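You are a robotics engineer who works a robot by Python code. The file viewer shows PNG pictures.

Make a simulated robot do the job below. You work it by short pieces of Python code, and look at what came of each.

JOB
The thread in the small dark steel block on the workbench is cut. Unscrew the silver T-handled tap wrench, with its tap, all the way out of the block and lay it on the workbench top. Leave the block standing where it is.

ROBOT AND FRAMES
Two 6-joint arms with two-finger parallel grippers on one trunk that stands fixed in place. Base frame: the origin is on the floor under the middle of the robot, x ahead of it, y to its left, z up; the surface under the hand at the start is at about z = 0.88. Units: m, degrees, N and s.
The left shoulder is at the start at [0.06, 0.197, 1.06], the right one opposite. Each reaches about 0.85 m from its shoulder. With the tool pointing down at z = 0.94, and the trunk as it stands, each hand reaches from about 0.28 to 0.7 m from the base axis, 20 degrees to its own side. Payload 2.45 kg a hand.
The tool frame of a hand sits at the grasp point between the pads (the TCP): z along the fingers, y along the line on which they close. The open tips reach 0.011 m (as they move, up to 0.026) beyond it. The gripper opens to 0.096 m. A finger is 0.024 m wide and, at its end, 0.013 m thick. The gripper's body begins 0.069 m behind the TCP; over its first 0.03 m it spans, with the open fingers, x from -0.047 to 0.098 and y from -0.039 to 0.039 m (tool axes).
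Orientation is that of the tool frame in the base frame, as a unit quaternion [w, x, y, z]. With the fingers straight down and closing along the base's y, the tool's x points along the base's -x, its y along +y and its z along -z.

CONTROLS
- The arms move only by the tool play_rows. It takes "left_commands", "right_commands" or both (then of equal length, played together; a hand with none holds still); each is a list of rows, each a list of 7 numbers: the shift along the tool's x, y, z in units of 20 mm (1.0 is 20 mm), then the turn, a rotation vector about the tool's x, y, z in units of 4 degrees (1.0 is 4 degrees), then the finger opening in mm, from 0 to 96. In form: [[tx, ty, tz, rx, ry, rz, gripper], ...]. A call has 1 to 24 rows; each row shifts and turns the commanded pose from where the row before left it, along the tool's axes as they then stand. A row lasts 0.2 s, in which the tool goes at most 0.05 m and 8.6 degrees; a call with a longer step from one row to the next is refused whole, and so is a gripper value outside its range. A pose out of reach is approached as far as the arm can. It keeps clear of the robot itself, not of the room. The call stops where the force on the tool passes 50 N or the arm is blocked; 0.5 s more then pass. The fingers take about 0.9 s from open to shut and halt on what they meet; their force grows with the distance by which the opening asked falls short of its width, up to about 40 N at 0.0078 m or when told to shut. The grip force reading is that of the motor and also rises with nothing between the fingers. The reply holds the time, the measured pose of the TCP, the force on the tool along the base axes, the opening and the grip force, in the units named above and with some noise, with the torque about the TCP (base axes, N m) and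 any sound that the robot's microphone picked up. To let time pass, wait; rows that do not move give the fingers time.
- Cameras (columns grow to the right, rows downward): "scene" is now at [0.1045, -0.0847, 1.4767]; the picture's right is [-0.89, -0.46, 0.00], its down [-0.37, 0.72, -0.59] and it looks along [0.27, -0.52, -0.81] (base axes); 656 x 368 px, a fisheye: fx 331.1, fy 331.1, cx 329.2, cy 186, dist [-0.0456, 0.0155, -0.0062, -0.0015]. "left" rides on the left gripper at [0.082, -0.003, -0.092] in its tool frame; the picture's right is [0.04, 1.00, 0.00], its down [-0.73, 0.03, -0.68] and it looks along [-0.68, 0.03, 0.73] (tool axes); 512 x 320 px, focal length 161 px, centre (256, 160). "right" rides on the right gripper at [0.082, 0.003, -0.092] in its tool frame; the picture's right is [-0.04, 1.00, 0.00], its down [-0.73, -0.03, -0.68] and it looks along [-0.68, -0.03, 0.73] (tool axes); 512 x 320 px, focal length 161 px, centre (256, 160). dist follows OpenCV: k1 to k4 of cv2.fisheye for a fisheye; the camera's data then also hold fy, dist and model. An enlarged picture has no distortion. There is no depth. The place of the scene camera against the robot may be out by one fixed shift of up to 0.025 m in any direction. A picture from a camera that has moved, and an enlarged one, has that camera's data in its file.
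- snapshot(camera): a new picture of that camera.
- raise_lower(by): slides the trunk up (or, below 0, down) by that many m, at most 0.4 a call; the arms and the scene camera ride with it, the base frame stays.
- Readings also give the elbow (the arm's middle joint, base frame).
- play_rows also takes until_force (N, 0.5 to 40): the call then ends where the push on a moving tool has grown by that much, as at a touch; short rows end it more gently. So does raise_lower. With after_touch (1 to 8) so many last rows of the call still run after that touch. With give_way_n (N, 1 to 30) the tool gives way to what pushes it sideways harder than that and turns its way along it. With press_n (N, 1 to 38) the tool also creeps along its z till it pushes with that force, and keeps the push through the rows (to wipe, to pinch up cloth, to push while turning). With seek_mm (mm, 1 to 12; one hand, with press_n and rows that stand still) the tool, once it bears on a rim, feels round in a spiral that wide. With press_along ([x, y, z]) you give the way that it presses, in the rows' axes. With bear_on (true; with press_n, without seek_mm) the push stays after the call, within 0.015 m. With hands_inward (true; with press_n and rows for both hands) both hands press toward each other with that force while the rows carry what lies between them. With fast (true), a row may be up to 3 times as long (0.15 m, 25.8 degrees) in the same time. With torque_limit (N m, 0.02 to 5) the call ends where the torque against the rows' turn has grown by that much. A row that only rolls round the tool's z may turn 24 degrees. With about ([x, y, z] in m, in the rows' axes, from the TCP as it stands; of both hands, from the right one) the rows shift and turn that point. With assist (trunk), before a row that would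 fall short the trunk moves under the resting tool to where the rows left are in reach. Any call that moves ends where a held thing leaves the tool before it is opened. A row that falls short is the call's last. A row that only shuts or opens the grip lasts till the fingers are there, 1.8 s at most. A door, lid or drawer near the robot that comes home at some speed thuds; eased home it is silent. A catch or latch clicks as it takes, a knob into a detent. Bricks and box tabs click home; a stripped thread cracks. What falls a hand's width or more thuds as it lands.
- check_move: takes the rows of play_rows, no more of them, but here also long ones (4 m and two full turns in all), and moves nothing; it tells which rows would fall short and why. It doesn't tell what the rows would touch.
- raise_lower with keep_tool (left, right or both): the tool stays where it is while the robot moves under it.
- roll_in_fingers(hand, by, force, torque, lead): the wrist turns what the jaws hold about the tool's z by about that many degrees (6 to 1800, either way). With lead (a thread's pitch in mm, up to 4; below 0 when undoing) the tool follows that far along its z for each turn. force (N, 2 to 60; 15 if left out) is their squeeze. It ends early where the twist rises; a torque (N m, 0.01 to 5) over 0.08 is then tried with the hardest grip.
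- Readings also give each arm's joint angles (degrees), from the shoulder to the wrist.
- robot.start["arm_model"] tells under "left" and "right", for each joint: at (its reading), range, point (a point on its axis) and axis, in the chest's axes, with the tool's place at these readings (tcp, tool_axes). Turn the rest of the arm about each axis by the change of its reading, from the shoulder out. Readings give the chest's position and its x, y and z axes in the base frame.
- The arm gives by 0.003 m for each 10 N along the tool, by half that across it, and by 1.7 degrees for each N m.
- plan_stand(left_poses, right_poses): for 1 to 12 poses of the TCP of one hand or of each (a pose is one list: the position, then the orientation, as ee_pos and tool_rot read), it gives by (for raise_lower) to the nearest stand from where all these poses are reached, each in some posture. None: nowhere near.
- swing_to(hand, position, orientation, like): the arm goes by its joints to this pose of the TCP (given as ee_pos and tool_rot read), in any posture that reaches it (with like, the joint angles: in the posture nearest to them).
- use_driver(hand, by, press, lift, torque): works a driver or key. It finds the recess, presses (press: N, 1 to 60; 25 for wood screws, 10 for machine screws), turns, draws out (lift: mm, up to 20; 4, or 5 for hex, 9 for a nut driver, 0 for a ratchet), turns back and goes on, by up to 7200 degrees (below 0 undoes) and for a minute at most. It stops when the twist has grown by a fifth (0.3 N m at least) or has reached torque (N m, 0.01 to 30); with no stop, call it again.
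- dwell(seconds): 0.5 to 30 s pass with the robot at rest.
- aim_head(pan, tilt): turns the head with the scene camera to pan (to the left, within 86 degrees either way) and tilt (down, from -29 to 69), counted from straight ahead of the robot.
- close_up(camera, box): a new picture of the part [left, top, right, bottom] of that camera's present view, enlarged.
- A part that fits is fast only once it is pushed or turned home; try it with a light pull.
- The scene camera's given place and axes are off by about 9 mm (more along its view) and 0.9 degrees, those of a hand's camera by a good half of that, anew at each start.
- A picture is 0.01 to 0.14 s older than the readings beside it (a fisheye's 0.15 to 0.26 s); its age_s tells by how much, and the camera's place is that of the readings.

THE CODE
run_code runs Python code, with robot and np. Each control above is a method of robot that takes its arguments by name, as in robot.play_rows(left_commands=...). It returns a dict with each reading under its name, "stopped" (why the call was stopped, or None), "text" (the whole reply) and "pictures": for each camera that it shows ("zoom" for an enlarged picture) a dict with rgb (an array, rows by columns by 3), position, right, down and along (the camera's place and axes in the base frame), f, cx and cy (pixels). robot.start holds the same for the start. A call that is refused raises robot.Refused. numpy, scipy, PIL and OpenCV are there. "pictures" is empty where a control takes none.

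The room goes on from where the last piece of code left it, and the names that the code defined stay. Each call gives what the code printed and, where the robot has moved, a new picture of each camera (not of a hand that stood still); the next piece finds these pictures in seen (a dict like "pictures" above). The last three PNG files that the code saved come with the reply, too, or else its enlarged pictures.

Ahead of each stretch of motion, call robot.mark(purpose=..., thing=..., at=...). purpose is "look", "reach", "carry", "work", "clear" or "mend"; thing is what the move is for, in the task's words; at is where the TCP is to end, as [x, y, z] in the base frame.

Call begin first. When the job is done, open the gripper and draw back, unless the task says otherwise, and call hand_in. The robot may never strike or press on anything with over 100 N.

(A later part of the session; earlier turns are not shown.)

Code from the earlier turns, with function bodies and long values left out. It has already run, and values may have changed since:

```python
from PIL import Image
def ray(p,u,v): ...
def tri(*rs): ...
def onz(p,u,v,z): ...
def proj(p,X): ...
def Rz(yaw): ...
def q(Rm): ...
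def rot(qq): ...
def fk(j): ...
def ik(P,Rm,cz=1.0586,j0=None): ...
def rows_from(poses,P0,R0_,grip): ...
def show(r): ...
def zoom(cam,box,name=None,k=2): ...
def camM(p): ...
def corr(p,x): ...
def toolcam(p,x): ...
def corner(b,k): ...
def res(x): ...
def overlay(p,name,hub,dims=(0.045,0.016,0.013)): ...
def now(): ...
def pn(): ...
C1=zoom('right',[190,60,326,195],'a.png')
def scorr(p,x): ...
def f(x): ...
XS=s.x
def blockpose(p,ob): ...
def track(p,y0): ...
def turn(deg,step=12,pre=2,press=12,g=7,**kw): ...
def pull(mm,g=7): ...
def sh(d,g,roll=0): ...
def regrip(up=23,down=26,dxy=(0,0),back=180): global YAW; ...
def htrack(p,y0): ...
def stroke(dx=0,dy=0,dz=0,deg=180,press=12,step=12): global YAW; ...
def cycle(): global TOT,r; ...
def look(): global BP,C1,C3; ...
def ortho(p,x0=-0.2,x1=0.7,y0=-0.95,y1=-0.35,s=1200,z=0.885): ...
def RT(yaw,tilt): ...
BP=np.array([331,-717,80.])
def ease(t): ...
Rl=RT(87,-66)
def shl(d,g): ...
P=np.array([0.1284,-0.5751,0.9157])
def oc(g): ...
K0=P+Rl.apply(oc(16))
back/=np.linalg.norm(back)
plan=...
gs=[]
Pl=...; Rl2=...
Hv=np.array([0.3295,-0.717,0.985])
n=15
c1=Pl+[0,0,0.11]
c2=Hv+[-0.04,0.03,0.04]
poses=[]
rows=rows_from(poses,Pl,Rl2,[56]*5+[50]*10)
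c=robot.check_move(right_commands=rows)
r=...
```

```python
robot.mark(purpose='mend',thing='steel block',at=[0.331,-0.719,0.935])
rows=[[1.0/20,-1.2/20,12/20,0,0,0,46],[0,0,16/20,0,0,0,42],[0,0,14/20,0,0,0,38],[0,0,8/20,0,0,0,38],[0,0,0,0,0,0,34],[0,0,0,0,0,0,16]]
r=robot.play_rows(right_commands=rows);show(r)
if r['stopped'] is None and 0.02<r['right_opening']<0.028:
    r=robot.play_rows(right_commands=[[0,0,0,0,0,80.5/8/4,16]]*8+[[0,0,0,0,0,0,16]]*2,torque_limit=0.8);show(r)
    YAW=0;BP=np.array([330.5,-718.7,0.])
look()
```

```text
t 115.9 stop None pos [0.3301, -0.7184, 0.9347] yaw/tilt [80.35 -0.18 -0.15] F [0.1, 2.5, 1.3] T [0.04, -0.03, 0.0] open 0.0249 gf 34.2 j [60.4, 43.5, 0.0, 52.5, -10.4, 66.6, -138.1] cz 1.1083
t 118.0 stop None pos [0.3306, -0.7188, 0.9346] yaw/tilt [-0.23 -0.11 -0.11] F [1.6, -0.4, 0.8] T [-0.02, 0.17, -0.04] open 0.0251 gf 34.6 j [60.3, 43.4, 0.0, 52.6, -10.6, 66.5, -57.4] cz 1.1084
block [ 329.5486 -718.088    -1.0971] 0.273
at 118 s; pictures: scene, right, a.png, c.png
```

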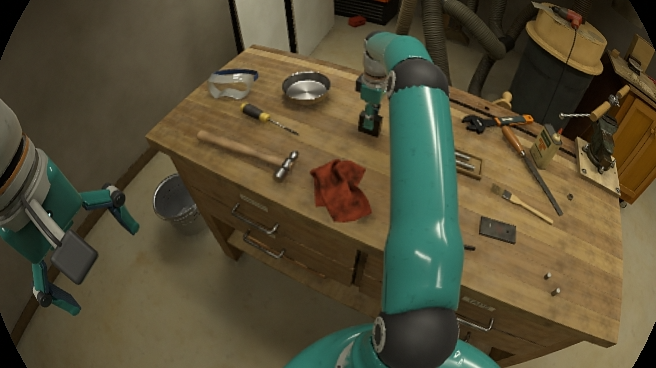

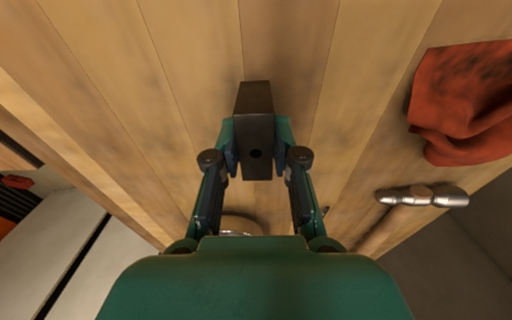

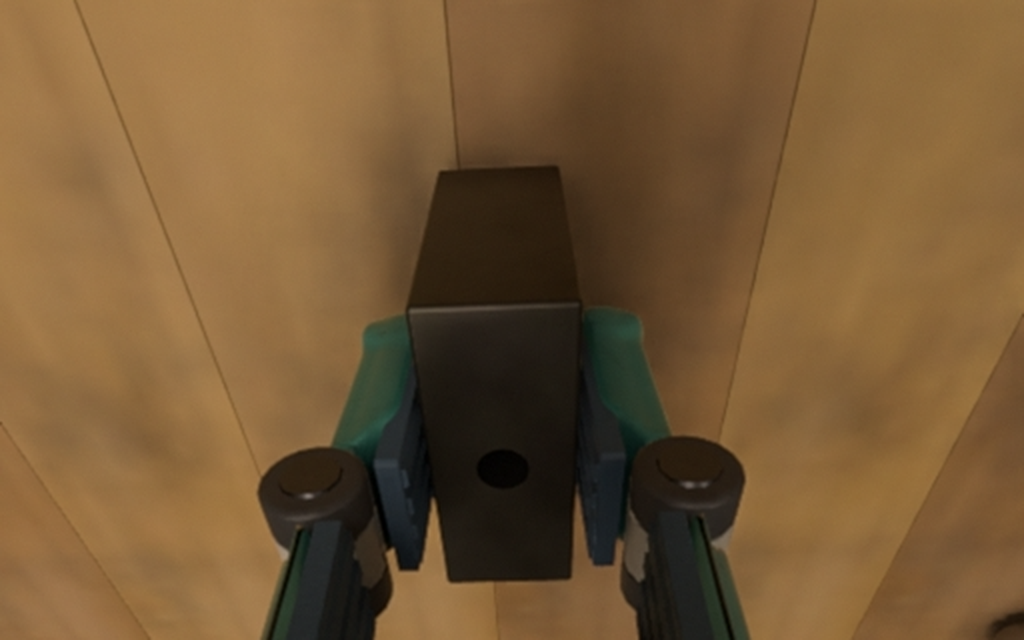

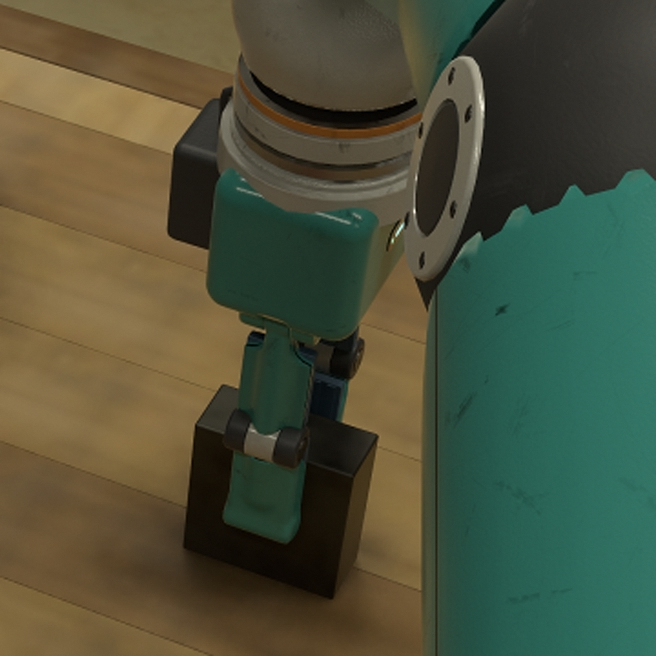

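```python
P=np.array([0.3305,-0.7187,0.935]);Ee=np.array([0.33,-0.56,1.11]);n=11
c1=P+[0,0,0.11];c2=Ee+[0,-0.1,-0.02]
poses=[(P,Rz(0))]
for i in range(n):
    t=ease((i+1)/n);poses.append(((1-t)**3*P+3*(1-t)**2*t*c1+3*(1-t)*t*t*c2+t**3*Ee,Rz(0)))
rows=rows_from(poses,P,Rz(0),[60,72,84]+[96]*(n-2))
c=robot.check_move(right_commands=rows);print(c['text'])
robot.mark(purpose='clear',thing='steel block',at=[0.33,-0.56,1.11])
if 'every row' in c['text']:
    r=robot.play_rows(right_commands=rows);show(r)
    C3=zoom('scene',[340,70,410,140],'c.png',1);print(track(C3,[331.5,-719.4,0]))
    Image.fromarray(ortho(scorr(robot.snapshot(camera='scene')['pictures']['scene'],XS))).save('a.png')
    zoom('scene',[360,130,500,250],'b.png',1)
```

```text
every row is in reach
t 121.5 stop None pos [0.3294, -0.5595, 1.1105] yaw/tilt [-0.23 -0.12 -0.23] F [0.3, -0.6, -0.5] T [0.02, 0.02, 0.03] open 0.0962 gf 0.1 j [44.2, 9.1, 0.0, 86.1, -15.2, 70.8, -40.8] cz 1.1083
(array([ 333.5599, -717.4682,   -0.8342]), np.float64(0.457))
at 122 s; pictures: scene, right, c.png, a.png, b.png
```

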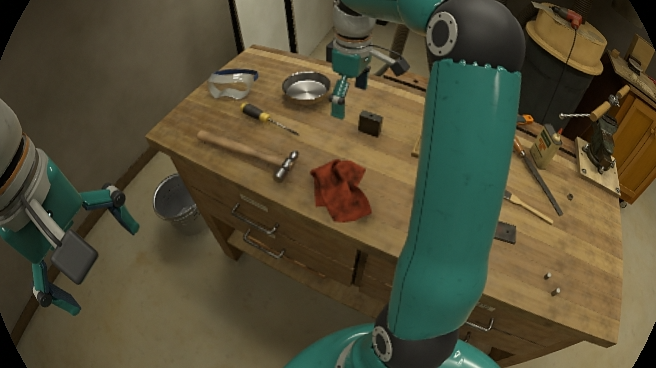

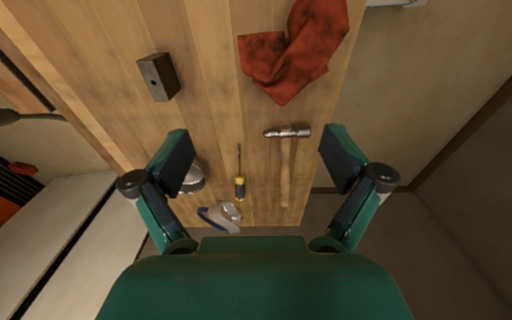

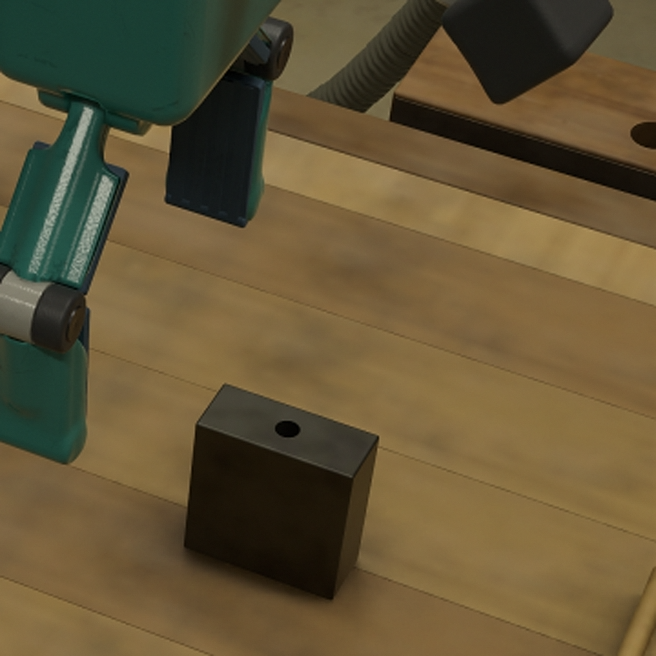

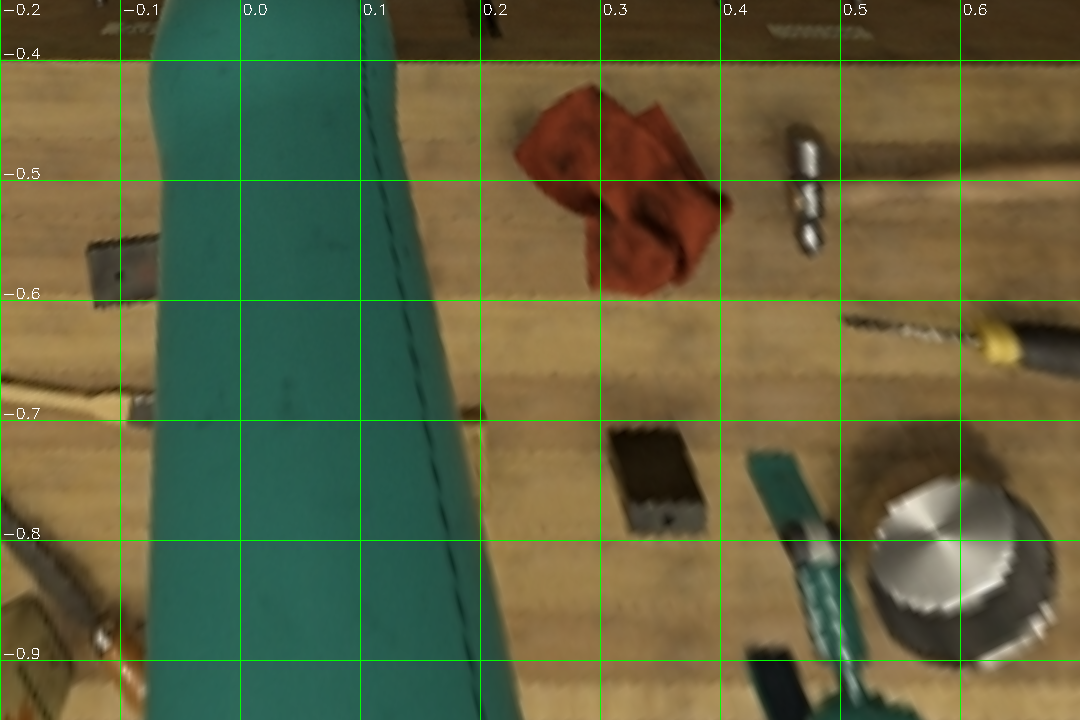

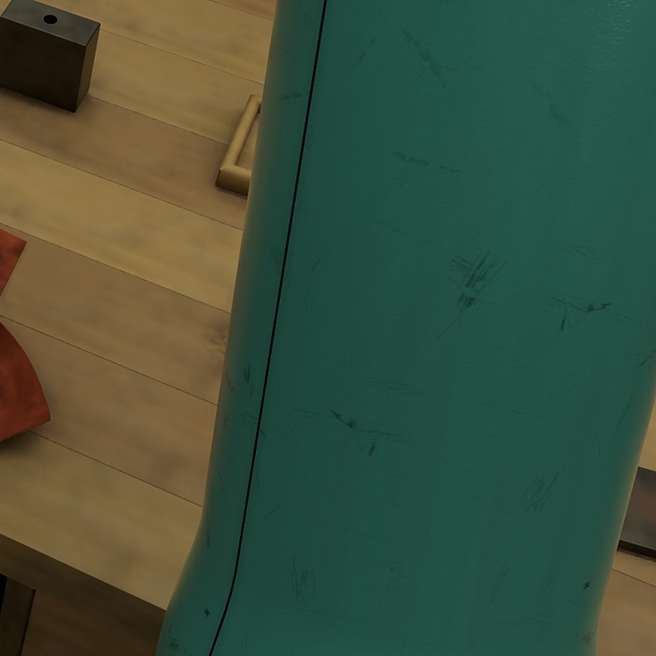

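Request:
hand_in()

```text
Handed in.
```

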